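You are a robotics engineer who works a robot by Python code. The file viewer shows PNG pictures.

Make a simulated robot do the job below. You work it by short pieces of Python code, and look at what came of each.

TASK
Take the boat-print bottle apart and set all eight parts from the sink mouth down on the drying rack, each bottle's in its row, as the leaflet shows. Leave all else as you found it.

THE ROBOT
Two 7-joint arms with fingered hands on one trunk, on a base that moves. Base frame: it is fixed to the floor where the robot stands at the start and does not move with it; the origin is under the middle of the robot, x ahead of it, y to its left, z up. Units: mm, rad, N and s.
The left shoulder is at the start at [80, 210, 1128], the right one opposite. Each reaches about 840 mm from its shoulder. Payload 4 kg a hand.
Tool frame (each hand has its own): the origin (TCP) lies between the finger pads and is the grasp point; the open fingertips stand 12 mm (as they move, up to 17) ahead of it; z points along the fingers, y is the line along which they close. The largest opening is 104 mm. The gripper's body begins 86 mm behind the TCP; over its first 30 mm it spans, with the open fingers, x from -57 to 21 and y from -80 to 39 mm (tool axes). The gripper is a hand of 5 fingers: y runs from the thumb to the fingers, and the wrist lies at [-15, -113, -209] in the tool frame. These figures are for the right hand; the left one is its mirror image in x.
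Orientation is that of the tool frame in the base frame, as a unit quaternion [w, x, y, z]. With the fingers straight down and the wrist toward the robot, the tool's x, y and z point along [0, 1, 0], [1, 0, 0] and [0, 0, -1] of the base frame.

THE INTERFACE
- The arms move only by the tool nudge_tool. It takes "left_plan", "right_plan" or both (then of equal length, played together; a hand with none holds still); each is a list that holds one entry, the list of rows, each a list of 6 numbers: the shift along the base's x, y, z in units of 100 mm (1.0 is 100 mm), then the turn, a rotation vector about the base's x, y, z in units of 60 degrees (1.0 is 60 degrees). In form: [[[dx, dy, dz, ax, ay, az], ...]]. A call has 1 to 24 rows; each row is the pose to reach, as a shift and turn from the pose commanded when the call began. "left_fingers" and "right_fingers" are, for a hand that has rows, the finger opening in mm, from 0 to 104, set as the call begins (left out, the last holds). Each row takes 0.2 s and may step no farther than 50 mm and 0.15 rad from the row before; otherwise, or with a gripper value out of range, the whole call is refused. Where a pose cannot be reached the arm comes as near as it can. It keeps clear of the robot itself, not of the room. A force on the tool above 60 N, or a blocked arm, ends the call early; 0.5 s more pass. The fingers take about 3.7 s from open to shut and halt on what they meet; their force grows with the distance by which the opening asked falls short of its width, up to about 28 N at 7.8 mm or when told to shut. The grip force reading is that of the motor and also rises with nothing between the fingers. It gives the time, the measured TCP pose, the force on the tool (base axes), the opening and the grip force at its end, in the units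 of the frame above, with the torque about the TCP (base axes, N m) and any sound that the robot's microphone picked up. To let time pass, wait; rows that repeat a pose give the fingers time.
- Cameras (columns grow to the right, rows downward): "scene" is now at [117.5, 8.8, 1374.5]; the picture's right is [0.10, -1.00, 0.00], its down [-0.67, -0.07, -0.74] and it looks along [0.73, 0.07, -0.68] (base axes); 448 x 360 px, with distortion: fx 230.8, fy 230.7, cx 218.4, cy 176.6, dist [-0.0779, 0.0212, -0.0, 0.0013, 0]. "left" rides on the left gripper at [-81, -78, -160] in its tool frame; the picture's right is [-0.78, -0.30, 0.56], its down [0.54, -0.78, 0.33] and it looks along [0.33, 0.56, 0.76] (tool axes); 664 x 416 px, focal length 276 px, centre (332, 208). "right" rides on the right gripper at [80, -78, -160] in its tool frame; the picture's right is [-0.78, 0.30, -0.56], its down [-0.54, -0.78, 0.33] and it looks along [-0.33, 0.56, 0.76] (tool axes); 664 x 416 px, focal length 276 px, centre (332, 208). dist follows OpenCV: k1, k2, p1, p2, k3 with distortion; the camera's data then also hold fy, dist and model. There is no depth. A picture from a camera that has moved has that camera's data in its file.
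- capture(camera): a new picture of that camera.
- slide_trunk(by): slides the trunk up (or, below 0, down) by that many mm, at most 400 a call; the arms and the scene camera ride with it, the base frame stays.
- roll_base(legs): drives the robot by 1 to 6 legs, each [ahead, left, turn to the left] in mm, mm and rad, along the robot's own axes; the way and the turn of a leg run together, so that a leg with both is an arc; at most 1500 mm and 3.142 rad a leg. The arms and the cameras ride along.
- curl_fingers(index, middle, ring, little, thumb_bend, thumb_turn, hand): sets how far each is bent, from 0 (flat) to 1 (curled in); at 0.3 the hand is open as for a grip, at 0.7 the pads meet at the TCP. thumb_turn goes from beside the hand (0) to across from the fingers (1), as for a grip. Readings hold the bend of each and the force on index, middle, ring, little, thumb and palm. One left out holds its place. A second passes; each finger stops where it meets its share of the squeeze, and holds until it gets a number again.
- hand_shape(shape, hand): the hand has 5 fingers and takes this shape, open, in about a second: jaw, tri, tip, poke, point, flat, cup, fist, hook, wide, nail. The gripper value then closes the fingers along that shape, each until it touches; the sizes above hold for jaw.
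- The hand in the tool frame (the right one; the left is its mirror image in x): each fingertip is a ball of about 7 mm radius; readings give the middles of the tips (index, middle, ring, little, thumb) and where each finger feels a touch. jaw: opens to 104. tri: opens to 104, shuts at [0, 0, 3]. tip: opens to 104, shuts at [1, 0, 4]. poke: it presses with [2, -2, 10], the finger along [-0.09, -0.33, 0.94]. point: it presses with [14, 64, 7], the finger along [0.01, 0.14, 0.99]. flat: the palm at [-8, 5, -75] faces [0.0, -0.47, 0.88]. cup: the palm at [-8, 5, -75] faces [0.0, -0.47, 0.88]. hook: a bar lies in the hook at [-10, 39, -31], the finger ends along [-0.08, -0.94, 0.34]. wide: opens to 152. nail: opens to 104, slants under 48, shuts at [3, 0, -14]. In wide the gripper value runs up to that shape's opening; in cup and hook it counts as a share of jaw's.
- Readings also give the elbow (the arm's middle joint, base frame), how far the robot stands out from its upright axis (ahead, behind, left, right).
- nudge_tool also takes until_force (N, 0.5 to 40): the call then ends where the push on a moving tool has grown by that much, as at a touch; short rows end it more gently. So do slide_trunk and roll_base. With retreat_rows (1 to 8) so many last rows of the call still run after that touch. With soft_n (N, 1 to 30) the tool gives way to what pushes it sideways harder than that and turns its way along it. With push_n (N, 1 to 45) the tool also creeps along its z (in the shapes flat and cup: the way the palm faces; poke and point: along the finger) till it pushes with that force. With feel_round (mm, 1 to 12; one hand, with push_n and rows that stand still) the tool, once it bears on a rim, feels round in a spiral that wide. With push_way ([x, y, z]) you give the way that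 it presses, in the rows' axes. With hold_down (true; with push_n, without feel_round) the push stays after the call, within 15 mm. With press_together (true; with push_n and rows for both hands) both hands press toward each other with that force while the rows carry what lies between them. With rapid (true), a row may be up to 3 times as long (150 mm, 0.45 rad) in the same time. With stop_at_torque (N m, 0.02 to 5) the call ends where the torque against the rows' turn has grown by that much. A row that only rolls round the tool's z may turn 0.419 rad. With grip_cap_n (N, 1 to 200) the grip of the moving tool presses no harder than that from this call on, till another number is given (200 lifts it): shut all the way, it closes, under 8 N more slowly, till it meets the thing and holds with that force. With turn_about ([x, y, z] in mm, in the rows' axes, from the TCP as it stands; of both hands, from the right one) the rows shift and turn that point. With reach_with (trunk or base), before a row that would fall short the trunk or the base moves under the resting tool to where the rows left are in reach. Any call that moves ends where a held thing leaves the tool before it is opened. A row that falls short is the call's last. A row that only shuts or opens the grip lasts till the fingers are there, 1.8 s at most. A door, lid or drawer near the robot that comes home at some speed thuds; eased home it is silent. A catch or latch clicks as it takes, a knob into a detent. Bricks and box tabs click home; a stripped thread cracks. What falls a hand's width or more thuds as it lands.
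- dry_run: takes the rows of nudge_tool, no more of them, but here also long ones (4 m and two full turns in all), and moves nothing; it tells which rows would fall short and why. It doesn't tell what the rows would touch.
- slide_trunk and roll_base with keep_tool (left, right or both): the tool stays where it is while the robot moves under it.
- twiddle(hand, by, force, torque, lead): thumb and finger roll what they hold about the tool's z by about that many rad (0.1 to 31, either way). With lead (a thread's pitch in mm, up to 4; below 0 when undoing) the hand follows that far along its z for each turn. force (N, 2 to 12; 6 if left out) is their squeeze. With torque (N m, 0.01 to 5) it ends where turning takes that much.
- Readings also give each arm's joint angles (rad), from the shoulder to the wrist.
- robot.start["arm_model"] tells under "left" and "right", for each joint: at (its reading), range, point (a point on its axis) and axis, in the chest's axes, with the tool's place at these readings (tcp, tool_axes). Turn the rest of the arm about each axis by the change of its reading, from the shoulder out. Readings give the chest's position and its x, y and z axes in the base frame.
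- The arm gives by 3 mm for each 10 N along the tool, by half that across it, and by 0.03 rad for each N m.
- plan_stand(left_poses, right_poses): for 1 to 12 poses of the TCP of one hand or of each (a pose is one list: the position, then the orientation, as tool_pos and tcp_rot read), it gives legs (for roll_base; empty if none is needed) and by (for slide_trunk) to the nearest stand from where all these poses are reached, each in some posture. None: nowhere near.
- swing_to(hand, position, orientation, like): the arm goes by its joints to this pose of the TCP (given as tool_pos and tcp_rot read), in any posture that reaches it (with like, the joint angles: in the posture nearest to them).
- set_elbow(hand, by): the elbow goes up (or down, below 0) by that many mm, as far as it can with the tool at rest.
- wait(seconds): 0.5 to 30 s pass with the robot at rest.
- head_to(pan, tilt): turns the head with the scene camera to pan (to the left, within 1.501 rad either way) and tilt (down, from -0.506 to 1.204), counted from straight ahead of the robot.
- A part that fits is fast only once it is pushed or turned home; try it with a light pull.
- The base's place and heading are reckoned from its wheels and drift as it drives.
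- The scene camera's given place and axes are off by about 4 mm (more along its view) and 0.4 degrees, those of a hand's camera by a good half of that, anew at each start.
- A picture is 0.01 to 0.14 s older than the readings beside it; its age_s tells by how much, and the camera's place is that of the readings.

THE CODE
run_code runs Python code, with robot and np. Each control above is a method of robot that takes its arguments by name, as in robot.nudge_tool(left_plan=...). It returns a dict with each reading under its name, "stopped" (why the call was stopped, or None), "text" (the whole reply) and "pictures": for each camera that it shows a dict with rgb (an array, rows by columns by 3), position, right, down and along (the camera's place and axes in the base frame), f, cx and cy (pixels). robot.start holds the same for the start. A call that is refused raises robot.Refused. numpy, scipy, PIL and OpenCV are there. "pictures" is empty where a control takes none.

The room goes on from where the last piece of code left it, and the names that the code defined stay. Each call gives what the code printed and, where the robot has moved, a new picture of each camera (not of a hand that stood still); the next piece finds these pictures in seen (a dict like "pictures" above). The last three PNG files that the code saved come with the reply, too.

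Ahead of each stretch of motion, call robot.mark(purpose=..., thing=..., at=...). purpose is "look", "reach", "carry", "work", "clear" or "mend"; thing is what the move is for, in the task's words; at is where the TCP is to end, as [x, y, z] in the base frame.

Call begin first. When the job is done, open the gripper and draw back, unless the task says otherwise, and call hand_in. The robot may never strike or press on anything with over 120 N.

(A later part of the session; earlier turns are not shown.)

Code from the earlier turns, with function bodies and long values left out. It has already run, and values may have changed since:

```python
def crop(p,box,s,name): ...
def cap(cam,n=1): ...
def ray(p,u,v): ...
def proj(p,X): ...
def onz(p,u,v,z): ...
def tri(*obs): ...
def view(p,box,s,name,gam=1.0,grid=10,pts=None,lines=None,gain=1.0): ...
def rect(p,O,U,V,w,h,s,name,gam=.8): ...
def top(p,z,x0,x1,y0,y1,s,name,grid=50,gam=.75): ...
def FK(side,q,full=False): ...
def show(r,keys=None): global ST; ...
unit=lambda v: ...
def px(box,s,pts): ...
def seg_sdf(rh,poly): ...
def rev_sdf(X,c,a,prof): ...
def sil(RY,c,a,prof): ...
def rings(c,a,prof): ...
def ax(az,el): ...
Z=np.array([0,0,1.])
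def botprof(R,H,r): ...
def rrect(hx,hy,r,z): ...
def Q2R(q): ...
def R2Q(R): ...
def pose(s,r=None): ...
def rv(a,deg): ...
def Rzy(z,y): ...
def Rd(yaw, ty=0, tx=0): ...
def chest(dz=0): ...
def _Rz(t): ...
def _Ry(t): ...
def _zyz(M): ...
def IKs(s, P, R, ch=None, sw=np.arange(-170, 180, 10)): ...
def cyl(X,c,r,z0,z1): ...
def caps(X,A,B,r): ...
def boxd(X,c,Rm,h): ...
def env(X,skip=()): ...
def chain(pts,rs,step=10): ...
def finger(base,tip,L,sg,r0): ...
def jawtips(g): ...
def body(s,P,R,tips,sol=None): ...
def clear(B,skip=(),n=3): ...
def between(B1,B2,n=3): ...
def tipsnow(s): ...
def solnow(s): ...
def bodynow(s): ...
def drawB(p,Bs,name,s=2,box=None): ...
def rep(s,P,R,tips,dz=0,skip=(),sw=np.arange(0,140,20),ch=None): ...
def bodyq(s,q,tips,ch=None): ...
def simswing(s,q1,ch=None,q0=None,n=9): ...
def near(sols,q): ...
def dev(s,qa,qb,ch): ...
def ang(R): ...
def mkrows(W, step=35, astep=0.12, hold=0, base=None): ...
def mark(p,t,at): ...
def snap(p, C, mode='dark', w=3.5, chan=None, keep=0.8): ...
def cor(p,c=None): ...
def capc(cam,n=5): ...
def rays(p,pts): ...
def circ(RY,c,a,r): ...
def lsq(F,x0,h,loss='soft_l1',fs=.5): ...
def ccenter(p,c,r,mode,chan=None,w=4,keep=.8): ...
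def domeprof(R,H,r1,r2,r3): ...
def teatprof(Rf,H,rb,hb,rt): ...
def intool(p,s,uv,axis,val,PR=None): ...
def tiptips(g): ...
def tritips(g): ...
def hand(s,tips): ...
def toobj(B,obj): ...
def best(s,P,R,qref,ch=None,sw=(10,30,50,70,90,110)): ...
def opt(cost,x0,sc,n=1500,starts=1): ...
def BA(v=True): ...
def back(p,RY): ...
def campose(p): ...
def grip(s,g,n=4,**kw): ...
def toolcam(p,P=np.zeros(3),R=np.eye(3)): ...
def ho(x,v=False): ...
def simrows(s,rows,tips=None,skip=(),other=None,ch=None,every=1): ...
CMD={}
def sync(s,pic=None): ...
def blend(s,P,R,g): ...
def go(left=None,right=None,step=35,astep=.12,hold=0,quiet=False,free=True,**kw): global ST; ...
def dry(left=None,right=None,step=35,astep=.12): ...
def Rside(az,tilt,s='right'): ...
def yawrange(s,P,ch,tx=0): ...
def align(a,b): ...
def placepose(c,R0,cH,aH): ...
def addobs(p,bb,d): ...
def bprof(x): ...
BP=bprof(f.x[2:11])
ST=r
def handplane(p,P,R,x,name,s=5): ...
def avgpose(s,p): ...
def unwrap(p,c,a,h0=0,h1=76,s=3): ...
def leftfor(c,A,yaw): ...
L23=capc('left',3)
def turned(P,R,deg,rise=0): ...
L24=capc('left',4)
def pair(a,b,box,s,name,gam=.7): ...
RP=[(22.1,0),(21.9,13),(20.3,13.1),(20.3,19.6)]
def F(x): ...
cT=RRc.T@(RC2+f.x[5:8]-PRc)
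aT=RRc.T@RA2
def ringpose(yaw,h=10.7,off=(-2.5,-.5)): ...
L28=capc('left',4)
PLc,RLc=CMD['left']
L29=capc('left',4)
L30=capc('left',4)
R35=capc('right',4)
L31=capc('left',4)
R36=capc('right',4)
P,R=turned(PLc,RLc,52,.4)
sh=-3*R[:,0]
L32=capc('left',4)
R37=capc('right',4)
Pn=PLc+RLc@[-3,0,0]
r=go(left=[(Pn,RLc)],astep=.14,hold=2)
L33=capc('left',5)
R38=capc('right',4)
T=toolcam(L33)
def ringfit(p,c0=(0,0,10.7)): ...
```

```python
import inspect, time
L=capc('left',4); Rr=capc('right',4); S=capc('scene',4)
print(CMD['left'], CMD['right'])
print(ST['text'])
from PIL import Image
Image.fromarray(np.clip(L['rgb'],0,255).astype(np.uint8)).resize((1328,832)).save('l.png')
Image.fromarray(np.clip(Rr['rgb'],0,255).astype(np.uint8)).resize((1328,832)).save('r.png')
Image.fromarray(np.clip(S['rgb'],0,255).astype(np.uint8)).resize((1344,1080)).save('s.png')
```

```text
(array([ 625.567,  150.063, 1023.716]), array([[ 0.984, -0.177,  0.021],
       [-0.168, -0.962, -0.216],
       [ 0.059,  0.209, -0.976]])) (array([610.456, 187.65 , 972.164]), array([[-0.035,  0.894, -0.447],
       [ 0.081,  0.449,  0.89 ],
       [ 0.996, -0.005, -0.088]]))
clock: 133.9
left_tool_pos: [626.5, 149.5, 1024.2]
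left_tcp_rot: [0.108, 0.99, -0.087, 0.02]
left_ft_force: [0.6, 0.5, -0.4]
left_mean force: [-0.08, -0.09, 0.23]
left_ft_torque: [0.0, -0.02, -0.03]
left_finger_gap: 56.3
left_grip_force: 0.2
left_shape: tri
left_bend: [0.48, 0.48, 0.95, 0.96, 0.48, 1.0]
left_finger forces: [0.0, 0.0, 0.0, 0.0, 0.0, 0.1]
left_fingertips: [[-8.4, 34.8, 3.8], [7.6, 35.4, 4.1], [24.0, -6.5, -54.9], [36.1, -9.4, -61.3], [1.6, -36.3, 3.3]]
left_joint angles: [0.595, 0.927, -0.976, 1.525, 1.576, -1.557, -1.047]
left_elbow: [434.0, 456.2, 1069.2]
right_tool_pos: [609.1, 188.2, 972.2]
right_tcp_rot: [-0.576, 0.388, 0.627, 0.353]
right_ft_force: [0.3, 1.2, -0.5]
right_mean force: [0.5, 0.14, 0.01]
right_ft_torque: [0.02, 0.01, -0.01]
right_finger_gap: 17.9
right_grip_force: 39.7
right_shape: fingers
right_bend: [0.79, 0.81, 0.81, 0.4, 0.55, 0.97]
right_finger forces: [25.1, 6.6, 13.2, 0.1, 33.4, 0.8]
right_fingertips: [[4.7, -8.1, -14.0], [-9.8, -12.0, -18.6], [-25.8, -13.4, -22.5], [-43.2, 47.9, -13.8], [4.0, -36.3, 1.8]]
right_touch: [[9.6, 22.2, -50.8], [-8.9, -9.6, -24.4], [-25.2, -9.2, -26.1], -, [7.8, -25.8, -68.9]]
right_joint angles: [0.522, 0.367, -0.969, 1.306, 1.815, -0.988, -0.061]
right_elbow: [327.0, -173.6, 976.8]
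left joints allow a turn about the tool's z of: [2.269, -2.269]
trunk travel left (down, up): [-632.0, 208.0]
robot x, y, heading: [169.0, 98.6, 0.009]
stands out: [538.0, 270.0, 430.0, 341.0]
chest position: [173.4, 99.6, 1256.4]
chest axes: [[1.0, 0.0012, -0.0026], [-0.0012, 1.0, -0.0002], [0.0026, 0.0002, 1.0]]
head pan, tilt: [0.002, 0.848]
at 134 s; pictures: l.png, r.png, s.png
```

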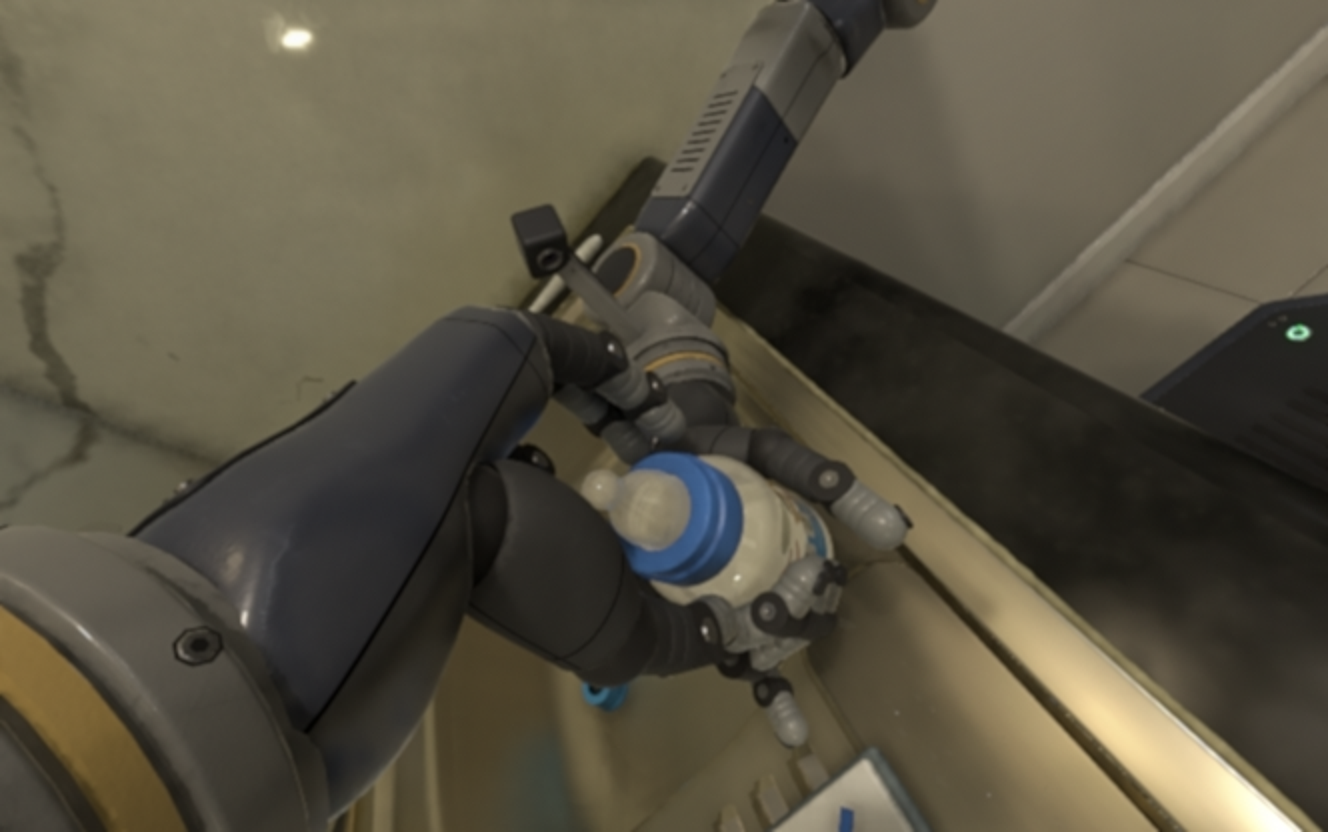

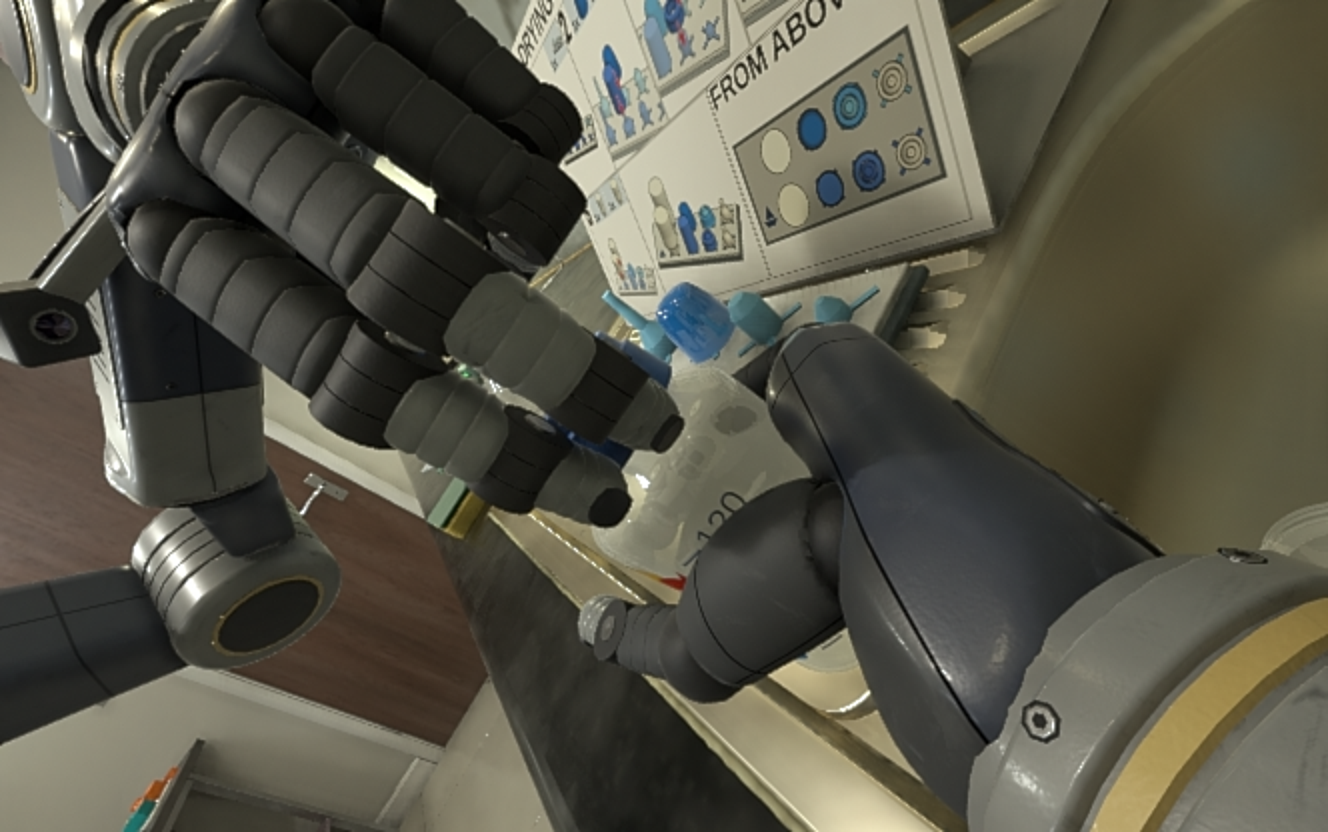

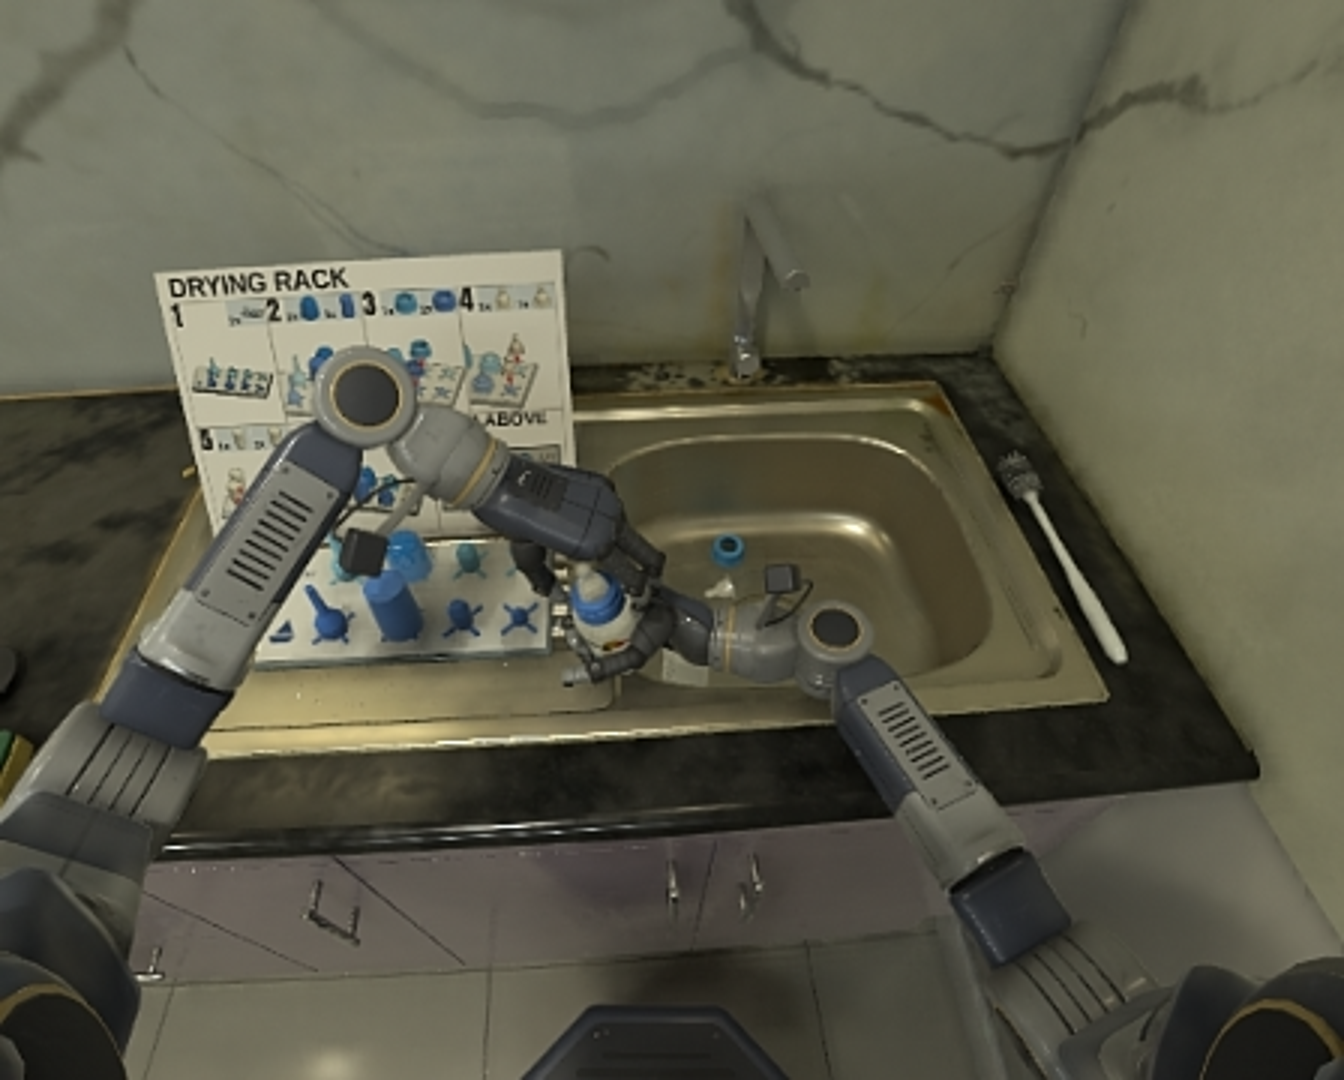

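```python
print(ringfit(L))
P0,R0=CMD['left']
P1=P0+R0@[-0.9,-0.8,0]
mark('work','boat bottle ring',P1)
go(left=[(P1,R0)],free=False,hold=1,left_fingers=0,grip_cap_n=200)
print(ST['left_fingertips'], ST.get('left_touch'))
L=capc('left',4); print(ringfit(L)); show(ST)
```

```text
(array([-1.2, -1.3, 10.7]), np.int64(19))
stopped: None t 134.8
left pos [624.4, 151.0, 1023.4] rot [0.108, 0.99, -0.087, 0.019] F [0.0, -1.1, -0.7] T [-0.05, 0.0, 0.02] gap 39.3 grip 0.3 ff [0.6, 1.3, 0.1, 0.1, 1.0, 0.1] q [0.6, 0.923, -0.977, 1.531, 1.574, -1.557, -1.045] elb [432.7, 451.8, 1067.1]
{'left_touch': [[-6.3, 20.1, 4.5], [6.9, 19.6, 5.2], None, None, [1.0, -21.8, 2.8]], 'right_touch': [[9.3, 21.6, -51.2], [-9.8, -9.8, -23.7], [-25.3, -8.0, -26.2], None, [7.4, -25.3, -68.7]], "left joints allow a turn about the tool's z of": [2.269, -2.269]}
[[-8.9, 24.9, 4.1], [7.9, 25.6, 4.1], [24.0, -6.5, -54.9], [36.1, -9.4, -61.3], [-0.1, -28.8, 3.6]] [[-6.3, 20.1, 4.5], [6.9, 19.6, 5.2], None, None, [1.0, -21.8, 2.8]]
(array([ 0.1, -0.2, 10.7]), np.int64(17))
stopped: None t 134.8
left pos [624.4, 151.0, 1023.4] rot [0.108, 0.99, -0.087, 0.019] F [0.0, -1.1, -0.7] T [-0.05, 0.0, 0.02] gap 39.3 grip 0.3 ff [0.6, 1.3, 0.1, 0.1, 1.0, 0.1] q [0.6, 0.923, -0.977, 1.531, 1.574, -1.557, -1.045] elb [432.7, 451.8, 1067.1]
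right pos [609.1, 188.4, 972.1] rot [-0.576, 0.389, 0.627, 0.352] F [0.4, 1.9, 0.7] T [-0.03, 0.03, 0.03] gap 17.9 grip 39.0 ff [25.3, 6.5, 13.0, 0.0, 32.6, 0.8] q [0.522, 0.367, -0.969, 1.304, 1.815, -0.988, -0.061] elb [327.0, -173.6, 976.8]
{'left_touch': [[-6.3, 20.1, 4.5], [6.9, 19.6, 5.2], None, None, [1.0, -21.8, 2.8]], 'right_touch': [[9.3, 21.6, -51.2], [-9.8, -9.8, -23.7], [-25.3, -8.0, -26.2], None, [7.4, -25.3, -68.7]], "left joints allow a turn about the tool's z of": [2.269, -2.269]}
at 135 s; pictures: scene, left
```

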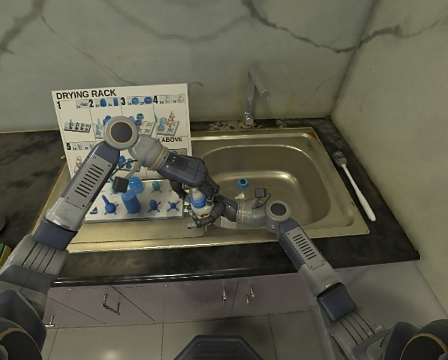

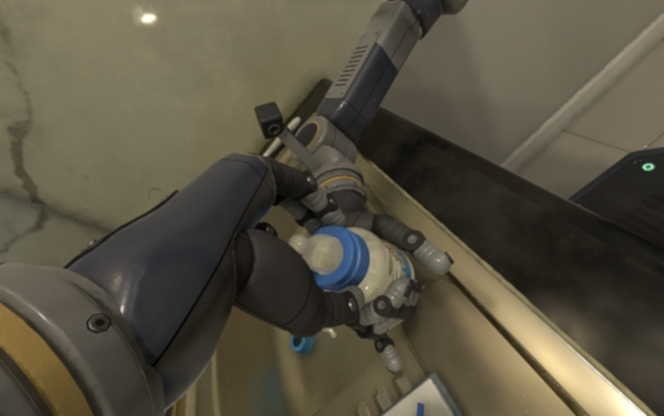

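```python
L=capc('left',4); c,_=ringfit(L); print(c)
PLc,RLc=CMD['left']; CC=PLc+RLc@[c[0],c[1],4]
r=go(left=[turned(PLc,RLc,22,0)],free=False,astep=.13,stop_at_torque=1.6)
print(r['left_fingertips'])
L=capc('left',4); print(ringfit(L))
view(L,(260,170,460,340),5,'a.png',gam=.8,grid=0)
```

```text
[ 0.1 -0.2 10.7]
stopped: None t 135.9
left pos [622.0, 150.5, 1022.9] rot [0.109, 0.989, 0.098, 0.0] F [-4.3, -1.5, 1.0] T [-0.06, -0.07, -0.52] gap 30.9 grip 27.7 ff [13.7, 17.1, 0.0, 0.0, 25.2, 0.0] q [0.696, 0.827, -1.011, 1.716, 1.384, -1.424, -0.668] elb [403.8, 457.7, 1046.5]
{'left_touch': [[-8.1, 18.4, 3.9], [6.8, 22.0, 3.7], None, None, [7.9, -20.2, 2.1]], 'right_touch': [[9.1, 21.9, -52.2], [-9.4, -10.0, -23.7], [-24.6, -8.9, -26.1], None, [7.3, -26.2, -69.3]], "left joints allow a turn about the tool's z of": [2.618, -1.745]}
[[-9.5, 20.7, 2.9], [7.1, 26.5, 3.7], [25.1, -7.1, -62.8], [35.9, -8.4, -68.1], [7.9, -25.2, 1.6]]
(array([ 4.2,  0.6, 10.7]), np.int64(19))
at 136 s; pictures: scene, left, a.png
```

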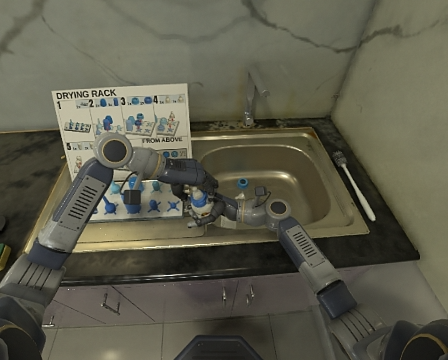

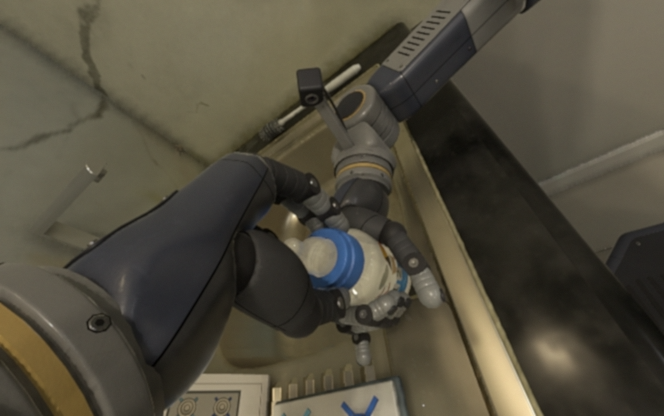

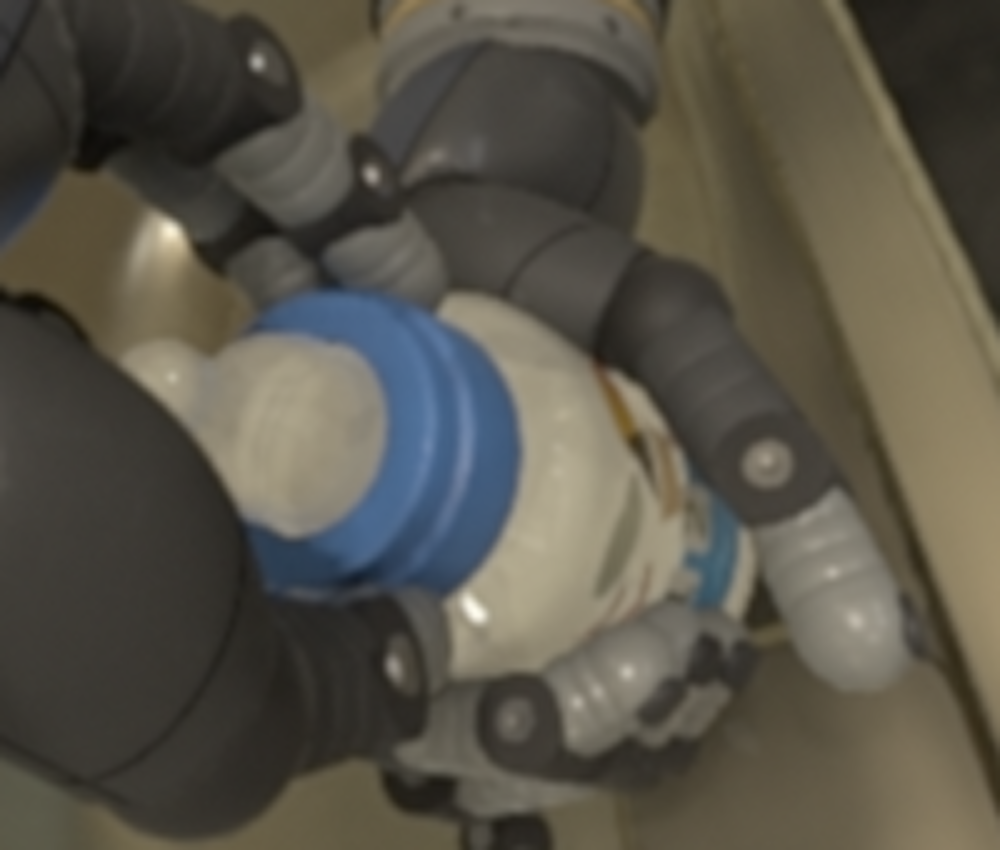

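```python
def tsh(deg,sx,rise=0,sy=0):
    P,R=turned(PLc,RLc,deg,rise); return (P+R@[sx,sy,0],R)
r=go(left=[tsh(29,3.2),tsh(37,5.5)],free=False,astep=.145,stop_at_torque=1.6)
print(r['left_fingertips']); show(r,['right'])
L=capc('left',4); print(ringfit(L))
view(L,(260,170,460,340),5,'a.png',gam=.8,grid=0)
```

```text
stopped: None t 136.7
left pos [625.2, 151.5, 1024.2] rot [0.108, 0.97, 0.215, -0.017] F [-8.2, -4.1, 1.4] T [-0.11, -0.18, -0.98] gap 29.9 grip 28.3 ff [22.5, 13.6, 0.0, 0.0, 26.8, 0.0] q [0.726, 0.777, -1.025, 1.81, 1.223, -1.379, -0.407] elb [391.9, 456.4, 1036.3]
{'left_touch': [[-8.9, 17.7, 4.0], [6.5, 21.9, 4.0], None, None, [7.6, -20.2, 2.1]], 'right_touch': [[9.1, 22.5, -53.0], [-8.8, -10.0, -24.5], [-24.6, -9.1, -26.6], None, [7.7, -25.6, -68.1]], "left joints allow a turn about the tool's z of": [2.793, -1.571]}
[[-11.4, 20.9, 2.8], [7.1, 26.5, 3.7], [25.3, -4.9, -65.1], [37.5, -5.8, -71.2], [8.7, -24.1, 1.6]]
stopped: None t 136.7
right pos [611.6, 187.9, 972.2] rot [-0.588, 0.382, 0.628, 0.338] F [7.8, 4.2, 0.0] T [-0.02, 0.64, 1.35] gap 17.0 grip 42.6 ff [32.1, 6.2, 14.9, 0.0, 32.5, 0.8] q [0.497, 0.403, -0.965, 1.269, 1.847, -1.014, -0.054] elb [338.0, -173.7, 978.3]
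{'left_touch': [[-8.9, 17.7, 4.0], [6.5, 21.9, 4.0], None, None, [7.6, -20.2, 2.1]], 'right_touch': [[9.1, 22.5, -53.0], [-8.8, -10.0, -24.5], [-24.6, -9.1, -26.6], None, [7.7, -25.6, -68.1]], "left joints allow a turn about the tool's z of": [2.793, -1.571]}
(array([ 3.6,  0.9, 10.7]), np.int64(19))
at 137 s; pictures: scene, left, a.png
```

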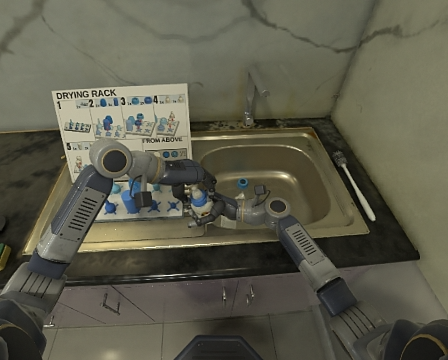

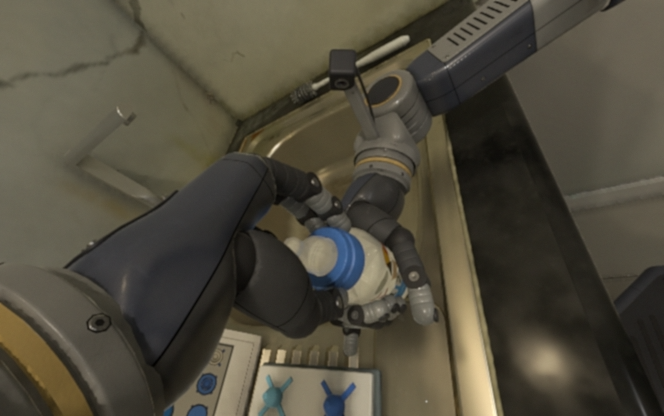

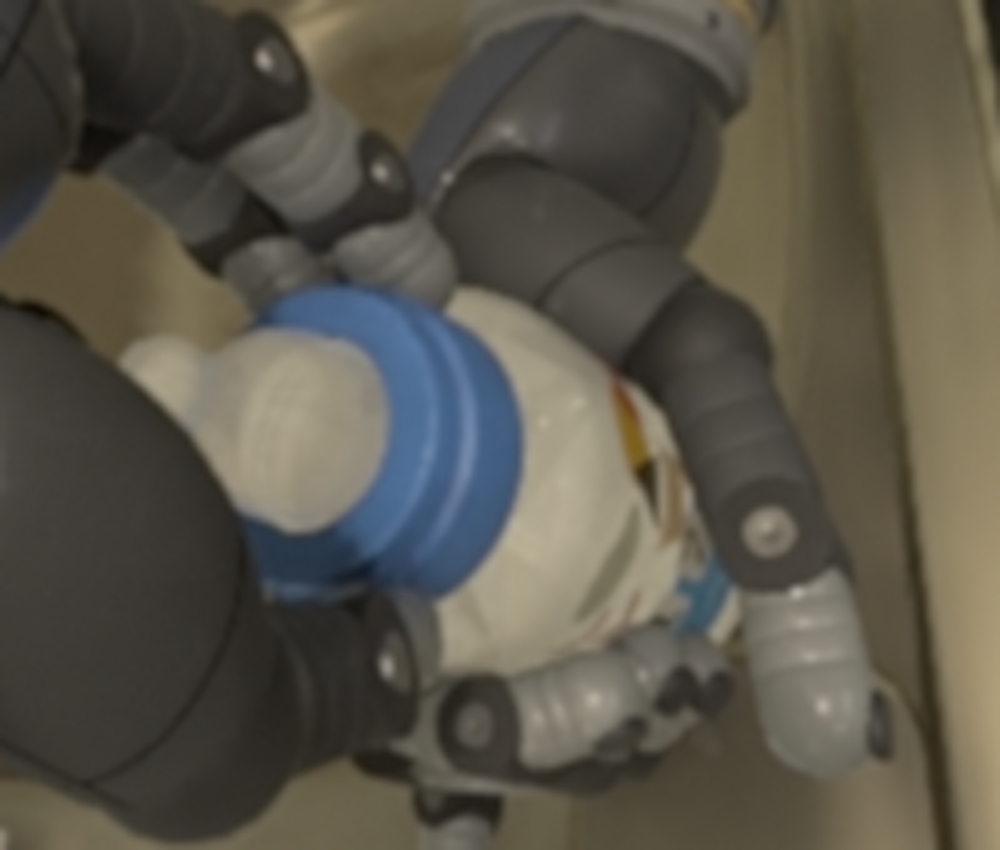

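```python
Lprev=L
r=go(left=[tsh(48,7.5),tsh(66,8)],free=False,astep=.33,rapid=True,stop_at_torque=1.0)
print(r['left_fingertips']); show(r,['right'])
L=capc('left',4); print(ringfit(L))
view(L,(260,170,460,340),5,'a.png',gam=.8,grid=0)
```

```text
stopped: None t 137.5
left pos [628.3, 159.9, 1022.3] rot [0.102, 0.877, 0.467, -0.041] F [0.9, -2.6, 1.5] T [-0.05, -0.15, 0.06] gap 31.1 grip 22.6 ff [17.0, 10.1, 0.0, 0.0, 23.6, 0.0] q [0.733, 0.693, -1.077, 1.993, 0.785, -1.4, 0.218] elb [375.8, 444.3, 1017.6]
{'left_touch': [[-6.8, 21.4, 4.2], [8.2, 15.7, 2.6], None, None, [-16.0, -19.0, 2.0]], 'right_touch': [[8.4, 22.4, -51.7], [-9.0, -10.2, -23.7], [-24.4, -8.3, -25.6], None, [8.1, -25.4, -69.1]], "left joints allow a turn about the tool's z of": [3.316, -1.047]}
[[-6.6, 25.0, 4.1], [11.3, 18.7, 2.9], [25.2, -4.2, -64.8], [37.5, -5.8, -71.2], [-19.1, -23.1, 1.0]]
stopped: None t 137.5
right pos [610.3, 187.8, 971.1] rot [-0.578, 0.388, 0.627, 0.35] F [-0.1, 3.3, 0.1] T [0.01, 0.11, 0.01] gap 17.7 grip 39.5 ff [25.9, 6.1, 13.1, 0.0, 31.5, 0.9] q [0.518, 0.372, -0.969, 1.302, 1.819, -0.99, -0.058] elb [327.4, -170.8, 971.1]
{'left_touch': [[-6.8, 21.4, 4.2], [8.2, 15.7, 2.6], None, None, [-16.0, -19.0, 2.0]], 'right_touch': [[8.4, 22.4, -51.7], [-9.0, -10.2, -23.7], [-24.4, -8.3, -25.6], None, [8.1, -25.4, -69.1]], "left joints allow a turn about the tool's z of": [3.316, -1.047]}
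(array([ 1.9,  4.1, 10.7]), np.int64(7))
at 137 s; pictures: scene, left, a.png
```

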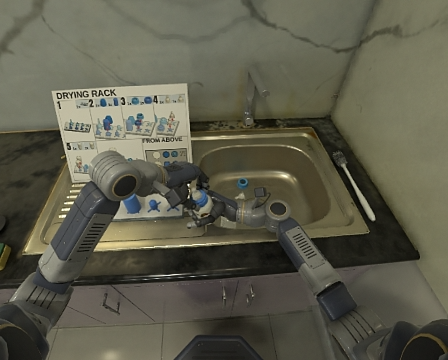

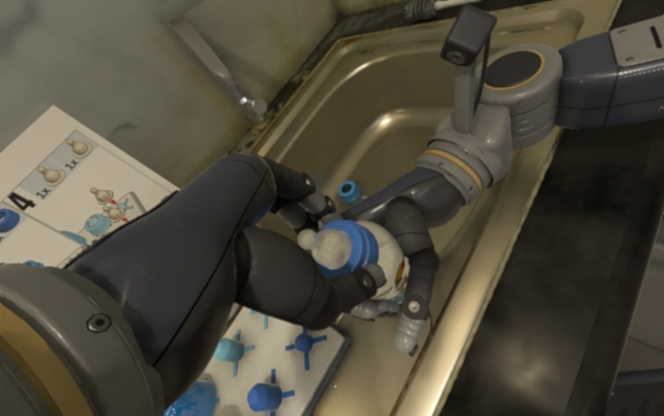

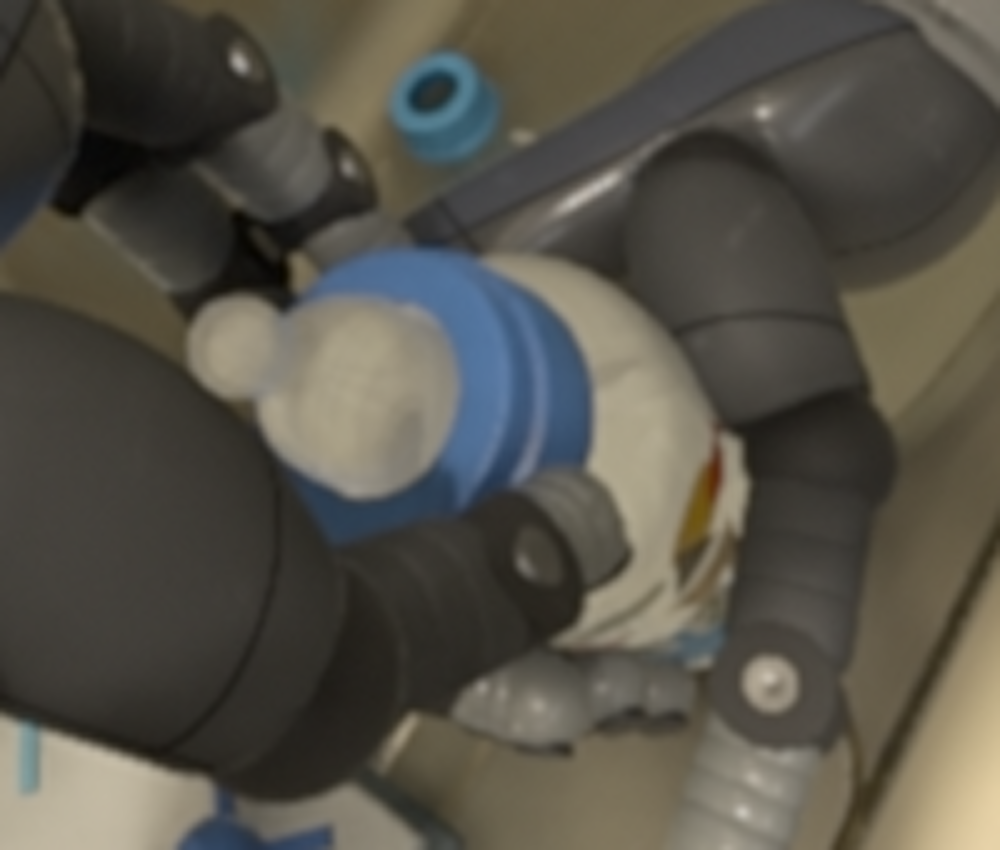

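```python
r=go(left=[tsh(84,2,.3),tsh(102,0,.6),tsh(121,0,.9)],free=False,astep=.34,rapid=True,stop_at_torque=0.7)
print(r['left_fingertips']); show(r,['right'])
L=capc('left',4); print(ringfit(L))
view(L,(260,170,460,340),5,'a.png',gam=.8,grid=0)
Rr=capc('right',4); view(Rr,(200,100,460,340),4,'b.png',gam=.8,grid=0)
```

```text
stopped: None t 138.6
left pos [626.5, 150.7, 1024.9] rot [0.068, 0.563, 0.82, -0.083] F [0.4, -2.5, 0.3] T [-0.01, -0.04, -0.05] gap 31.9 grip 28.1 ff [12.1, 13.4, 0.0, 0.0, 22.4, 0.0] q [0.284, 0.764, -0.997, 1.988, 0.213, -1.96, 1.283] elb [438.3, 381.3, 1031.4]
{'left_touch': [[-7.7, 19.7, 4.3], [7.9, 21.5, 4.3], None, None, [0.7, -21.6, 2.9]], 'right_touch': [[9.1, 21.9, -51.2], [-8.9, -10.6, -23.8], [-24.5, -8.8, -26.0], None, [8.3, -26.0, -68.8]], "left joints allow a turn about the tool's z of": [4.363, -1.396]}
[[-10.3, 22.4, 4.1], [9.0, 25.0, 4.5], [25.2, -4.2, -64.8], [37.5, -5.8, -71.2], [1.9, -25.9, 3.5]]
stopped: None t 138.6
right pos [610.9, 187.9, 971.0] rot [-0.577, 0.389, 0.626, 0.352] F [0.0, 1.6, 0.7] T [-0.05, 0.02, 0.05] gap 17.7 grip 38.2 ff [25.2, 6.1, 12.7, 0.0, 31.6, 1.1] q [0.52, 0.368, -0.969, 1.306, 1.815, -0.986, -0.059] elb [326.9, -173.5, 973.1]
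{'left_touch': [[-7.7, 19.7, 4.3], [7.9, 21.5, 4.3], None, None, [0.7, -21.6, 2.9]], 'right_touch': [[9.1, 21.9, -51.2], [-8.9, -10.6, -23.8], [-24.5, -8.8, -26.0], None, [8.3, -26.0, -68.8]], "left joints allow a turn about the tool's z of": [4.363, -1.396]}
(array([ 0.4,  0.1, 10.7]), np.int64(17))
at 139 s; pictures: scene, left, a.png, b.png
```

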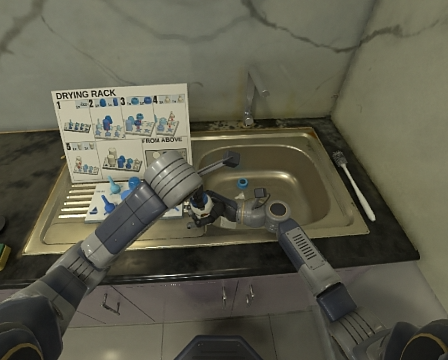

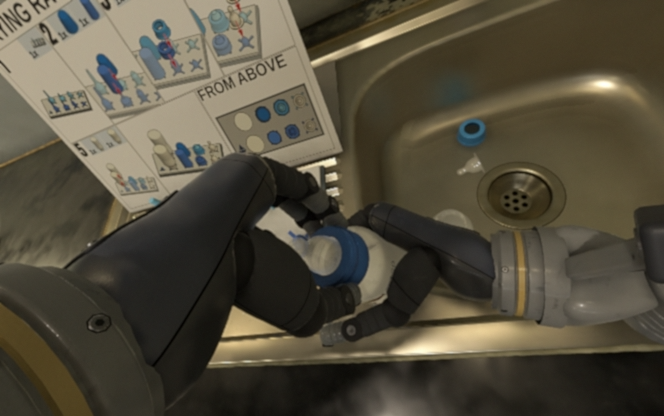

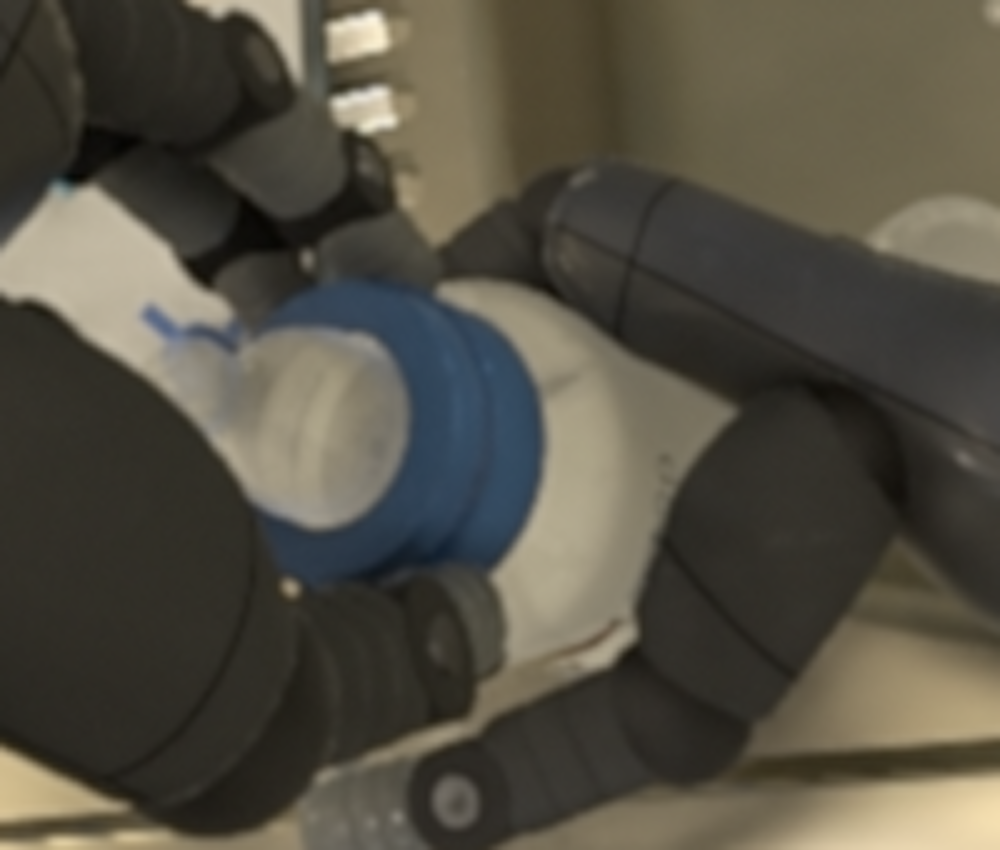

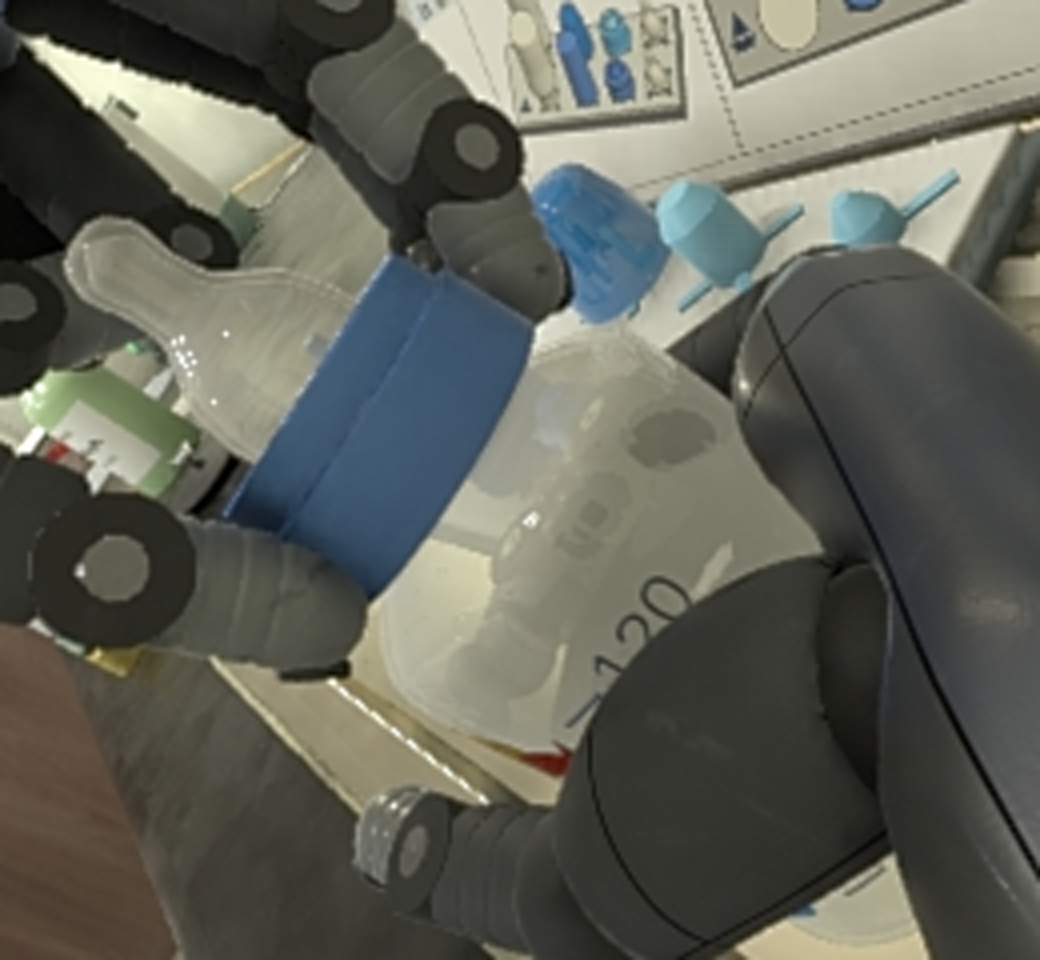

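```python
PAD=np.array([614.,178.])
print(yawrange('left',[614,178,985],chest()))
PR=np.array([612,183.5,949.5]); RR=Rside(112,15)
solR=min(IKs('right',PR,RR),key=lambda o:np.linalg.norm(o['q']-np.array(ST['right_joint angles'])))
BR=body('right',PR,RR,jawtips(56),solR); print(clear(BR))
W={'left':[([617,174,1012],Rd(-20)),([614,178,996],Rd(-135))],'right':[((CMD['right'][0]+PR)/2+[0,0,8],Rside(112,10)),(PR,RR)]}
rows,plan=mkrows(W,35,.3,0,CMD); print(len(rows['left']))
simrows('left',rows['left'],other=BR)
# bottle axis in left hand from the right camera
Rr=capc('right',5); P,R=pose('left'); c=P+R@[0.4,0.1,10.7]; a=-R[:,2]
view(Rr,(200,100,460,340),4,'b.png',gam=.8,grid=0,lines=rings(c,a,RP)+rings(c-a*81,a,BP[:7]))
print(c,a, pose('right')[0]+pose('right')[1]@cT, pose('right')[1]@aT)
```

```text
-180:100-120 -165:80-120 -150:70-120 -135:50-120 -120:40-120 -105:30-120 -90:20-120 -75:20-120 -60:20-120 -45:20-120 -30:20-120 -15:20-120 0:20-120 15:60-120 30:80-120 45:100-120 60:100-120 75:110-120 90:120-120
[(3.5, 'lit', 'counter'), (8.7, 'rng', 'rack'), (66.6, 'lit', 'pbottle')]
10
0 [ 622.  159. 1020.] sw 35 [ 0.38  0.73 -1.02  2.02  0.26 -1.85  1.01] dq 0.27 mg 0.15 [(64.2, 'fore', 'counter'), (101.5, 'mid', 'rack')] [(25.2, 'idx', 'idx')]
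1 [ 620.  166. 1016.] sw 35 [ 0.47  0.72 -1.05  2.04  0.35 -1.76  0.75] dq 0.26 mg 0.24 [(63.4, 'fore', 'counter'), (98.0, 'mid', 'rack')] [(24.7, 'idx', 'idx')]
2 [ 617.  174. 1012.] sw 35 [ 0.55  0.71 -1.06  2.04  0.45 -1.69  0.48] dq 0.27 mg 0.31 [(64.3, 'fore', 'counter'), (94.3, 'mid', 'rack')] [(25.8, 'idx', 'idx')]
3 [ 617.  175. 1010.] sw 35 [ 0.63  0.72 -1.04  2.    0.68 -1.6   0.17] dq 0.31 mg 0.41 [(67.9, 'fore', 'counter'), (94.1, 'mid', 'rack')] [(24.5, 'mid', 'idx')]
4 [ 616.  175. 1007.] sw 35 [ 0.66  0.74 -1.    1.91  0.9  -1.57 -0.16] dq 0.32 mg 0.44 [(71.3, 'fore', 'counter'), (94.3, 'mid', 'rack')] [(22.1, 'mid', 'idx')]
5 [ 616.  176. 1005.] sw 35 [ 0.63  0.78 -0.95  1.8   1.09 -1.6  -0.47] dq 0.31 mg 0.41 [(75.0, 'fore', 'counter'), (91.4, 'thb', 'rack')] [(21.8, 'mid', 'idx')]
6 [ 615.  176. 1003.] sw 35 [ 0.57  0.82 -0.89  1.67  1.23 -1.68 -0.76] dq 0.29 mg 0.33 [(80.7, 'fore', 'counter'), (86.8, 'thb', 'rack')] [(24.1, 'mid', 'idx')]
7 [ 615.  177. 1001.] sw 35 [ 0.49  0.87 -0.84  1.53  1.33 -1.79 -1.03] dq 0.27 mg 0.22 [(82.7, 'thb', 'rack'), (87.6, 'thb', 'counter')] [(26.5, 'mid', 'thb')]
8 [614. 177. 998.] sw 40 [ 0.44  0.96 -0.89  1.39  1.45 -1.86 -1.27] dq 0.25 mg 0.14 [(79.0, 'thb', 'rack'), (85.3, 'thb', 'counter')] [(24.5, 'mid', 'thb')]
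9 [614. 178. 996.] sw 45 [ 0.37  1.04 -0.95  1.26  1.52 -1.95 -1.52] dq 0.25 mg 0.06 [(76.0, 'thb', 'rack'), (83.0, 'thb', 'counter')] [(22.3, 'thb', 'idx')]
[ 626.644  148.826 1014.358] [-0.018  0.213  0.977] [ 625.39   148.804 1012.388] [-0.017  0.213  0.977]
at 139 s; pictures: b.png
```

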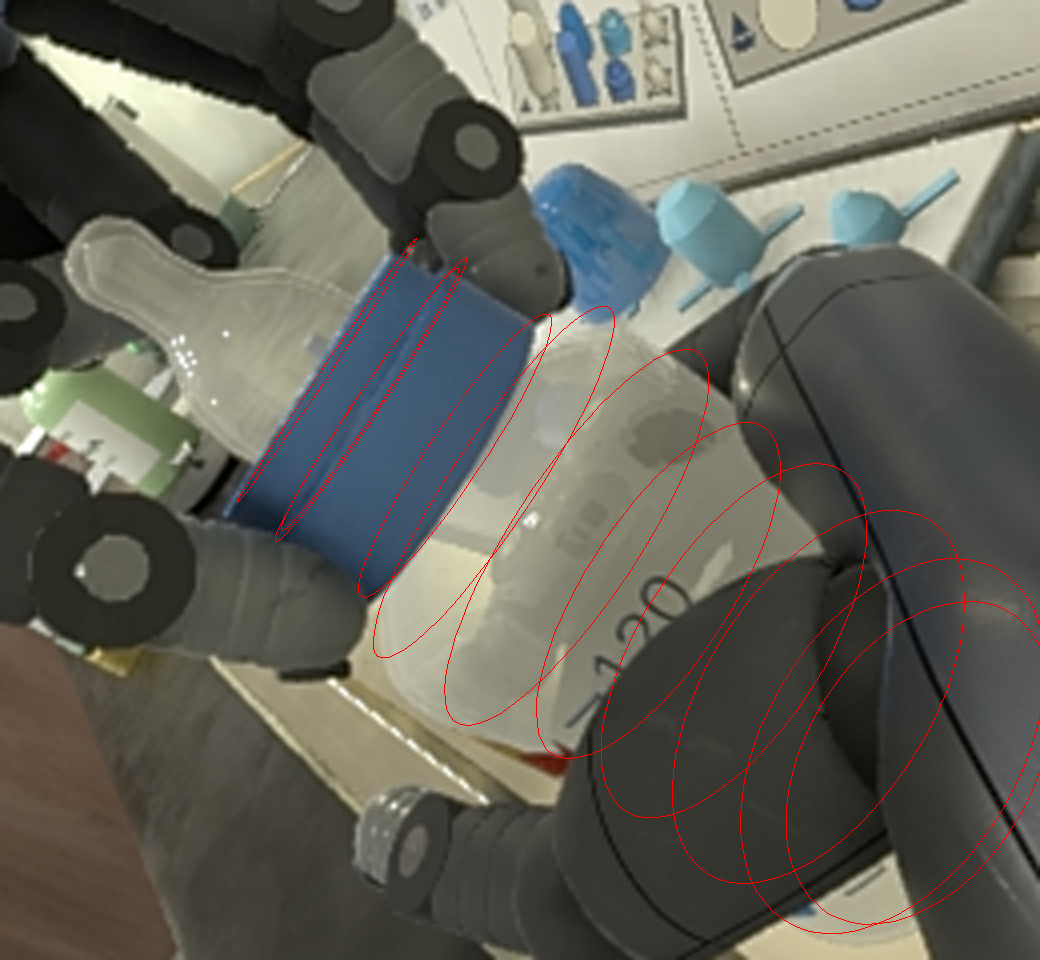

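```python
PR=np.array([612,183,951.]); 
WL=[([617,174,1012],Rd(-15)),([614,178,997],Rd(-130))]; WR=[((CMD['right'][0]+PR)/2+[0,0,6],Rside(112,11)),(PR,RR)]
dry(left=WL,right=WR,astep=.25)
mark('carry','boat bottle',[614,178,986])
r=robot.hand_shape(shape='jaw',hand='right'); show(r); print(r['right_fingertips'])
```

```text
12 rows: ['every row is in reach']
stopped: None t 139.5
left pos [625.0, 152.3, 1023.4] rot [0.067, 0.563, 0.82, -0.082] F [0.0, 0.9, -0.3] T [0.05, -0.05, 0.05] gap 31.8 grip 27.5 ff [13.6, 14.9, 0.0, 0.0, 25.1, 0.1] q [0.288, 0.763, -1.002, 1.988, 0.213, -1.958, 1.278] elb [434.6, 385.1, 1035.6]
right pos [610.3, 187.8, 973.3] rot [-0.575, 0.39, 0.626, 0.353] F [-0.7, -0.1, 0.2] T [-0.03, -0.01, -0.08] gap 50.8 grip 0.1 ff [0.0, 0.1, 0.1, 0.0, 1.4, 0.1] q [0.524, 0.365, -0.969, 1.307, 1.813, -0.984, -0.059] elb [326.4, -174.3, 972.3]
{'left_touch': [[-8.1, 18.7, 4.7], [7.7, 21.4, 4.0], None, None, [0.9, -21.7, 3.0]], 'right_touch': [None, None, None, None, [5.4, -26.3, -63.6]]}
[[5.6, 10.6, -2.9], [-10.7, 10.7, -7.0], [-26.9, 6.9, -8.9], [-42.7, 53.6, -16.9], [3.9, -44.7, 2.3]]
at 140 s; pictures: scene, right
```

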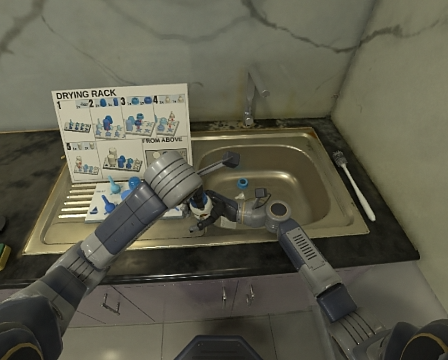

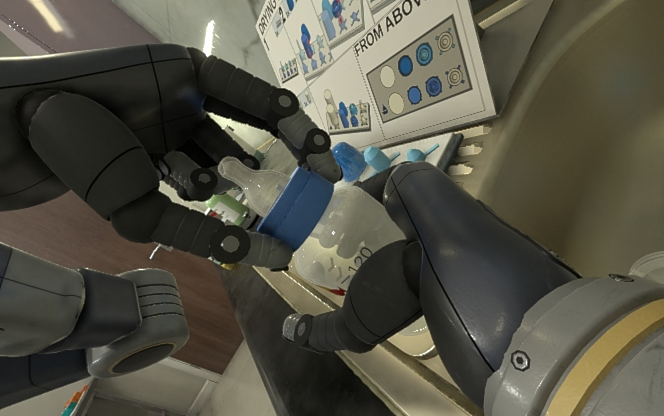

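```python
r=robot.capture(camera='right'); print(r.keys()); print(r['text'][:2000])
```

```text
dict_keys(['stopped', 'text', 'taken', 'pictures'])
taken
at 140 s; pictures: none, as the robot has not moved
```

```python
r=grip('right',84,n=1); print(r['right_touch'], r['right_shape'], r['right_bend'])
```

```text
stopped: stopped in row 1 (right hand): the held thing left the tool; the commanded pose is now the measured one t 142.2
right pos [610.6, 187.7, 973.0] rot [-0.575, 0.39, 0.626, 0.353] F [-0.1, 0.1, -0.4] T [0.03, 0.0, -0.02] gap 80.2 grip 0.1 ff [0.1, 0.0, 0.0, 0.0, 0.6, 0.0] q [0.522, 0.367, -0.967, 1.306, 1.815, -0.986, -0.061] elb [326.4, -174.3, 972.3]
{'left_mean force': [3.54, 2.69, 0.74], 'left_touch': [[-7.4, 19.7, 4.3], [8.3, 21.2, 4.5], None, None, [0.8, -20.6, 2.9]], 'right_mean force': [-3.64, -2.89, -0.81], 'right_touch': [None, None, None, None, [4.4, -30.4, -58.7]], "right joints allow a turn about the tool's z of": [2.618, -1.396], 'stopped in row 1 (right hand)': 'the held thing left the tool; the commanded pose is now the measured one'}
[[6.2, 46.6, 3.5], [-11.0, 46.1, 3.7], [-26.4, 46.4, 1.0], [-43.0, 48.3, -14.9], [-0.1, -48.9, 1.9]]
[None, None, None, None, [4.4, -30.4, -58.7]] jaw [0.39, 0.4, 0.39, 0.4, 0.39, 0.99]
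at 142 s; pictures: scene, right
```

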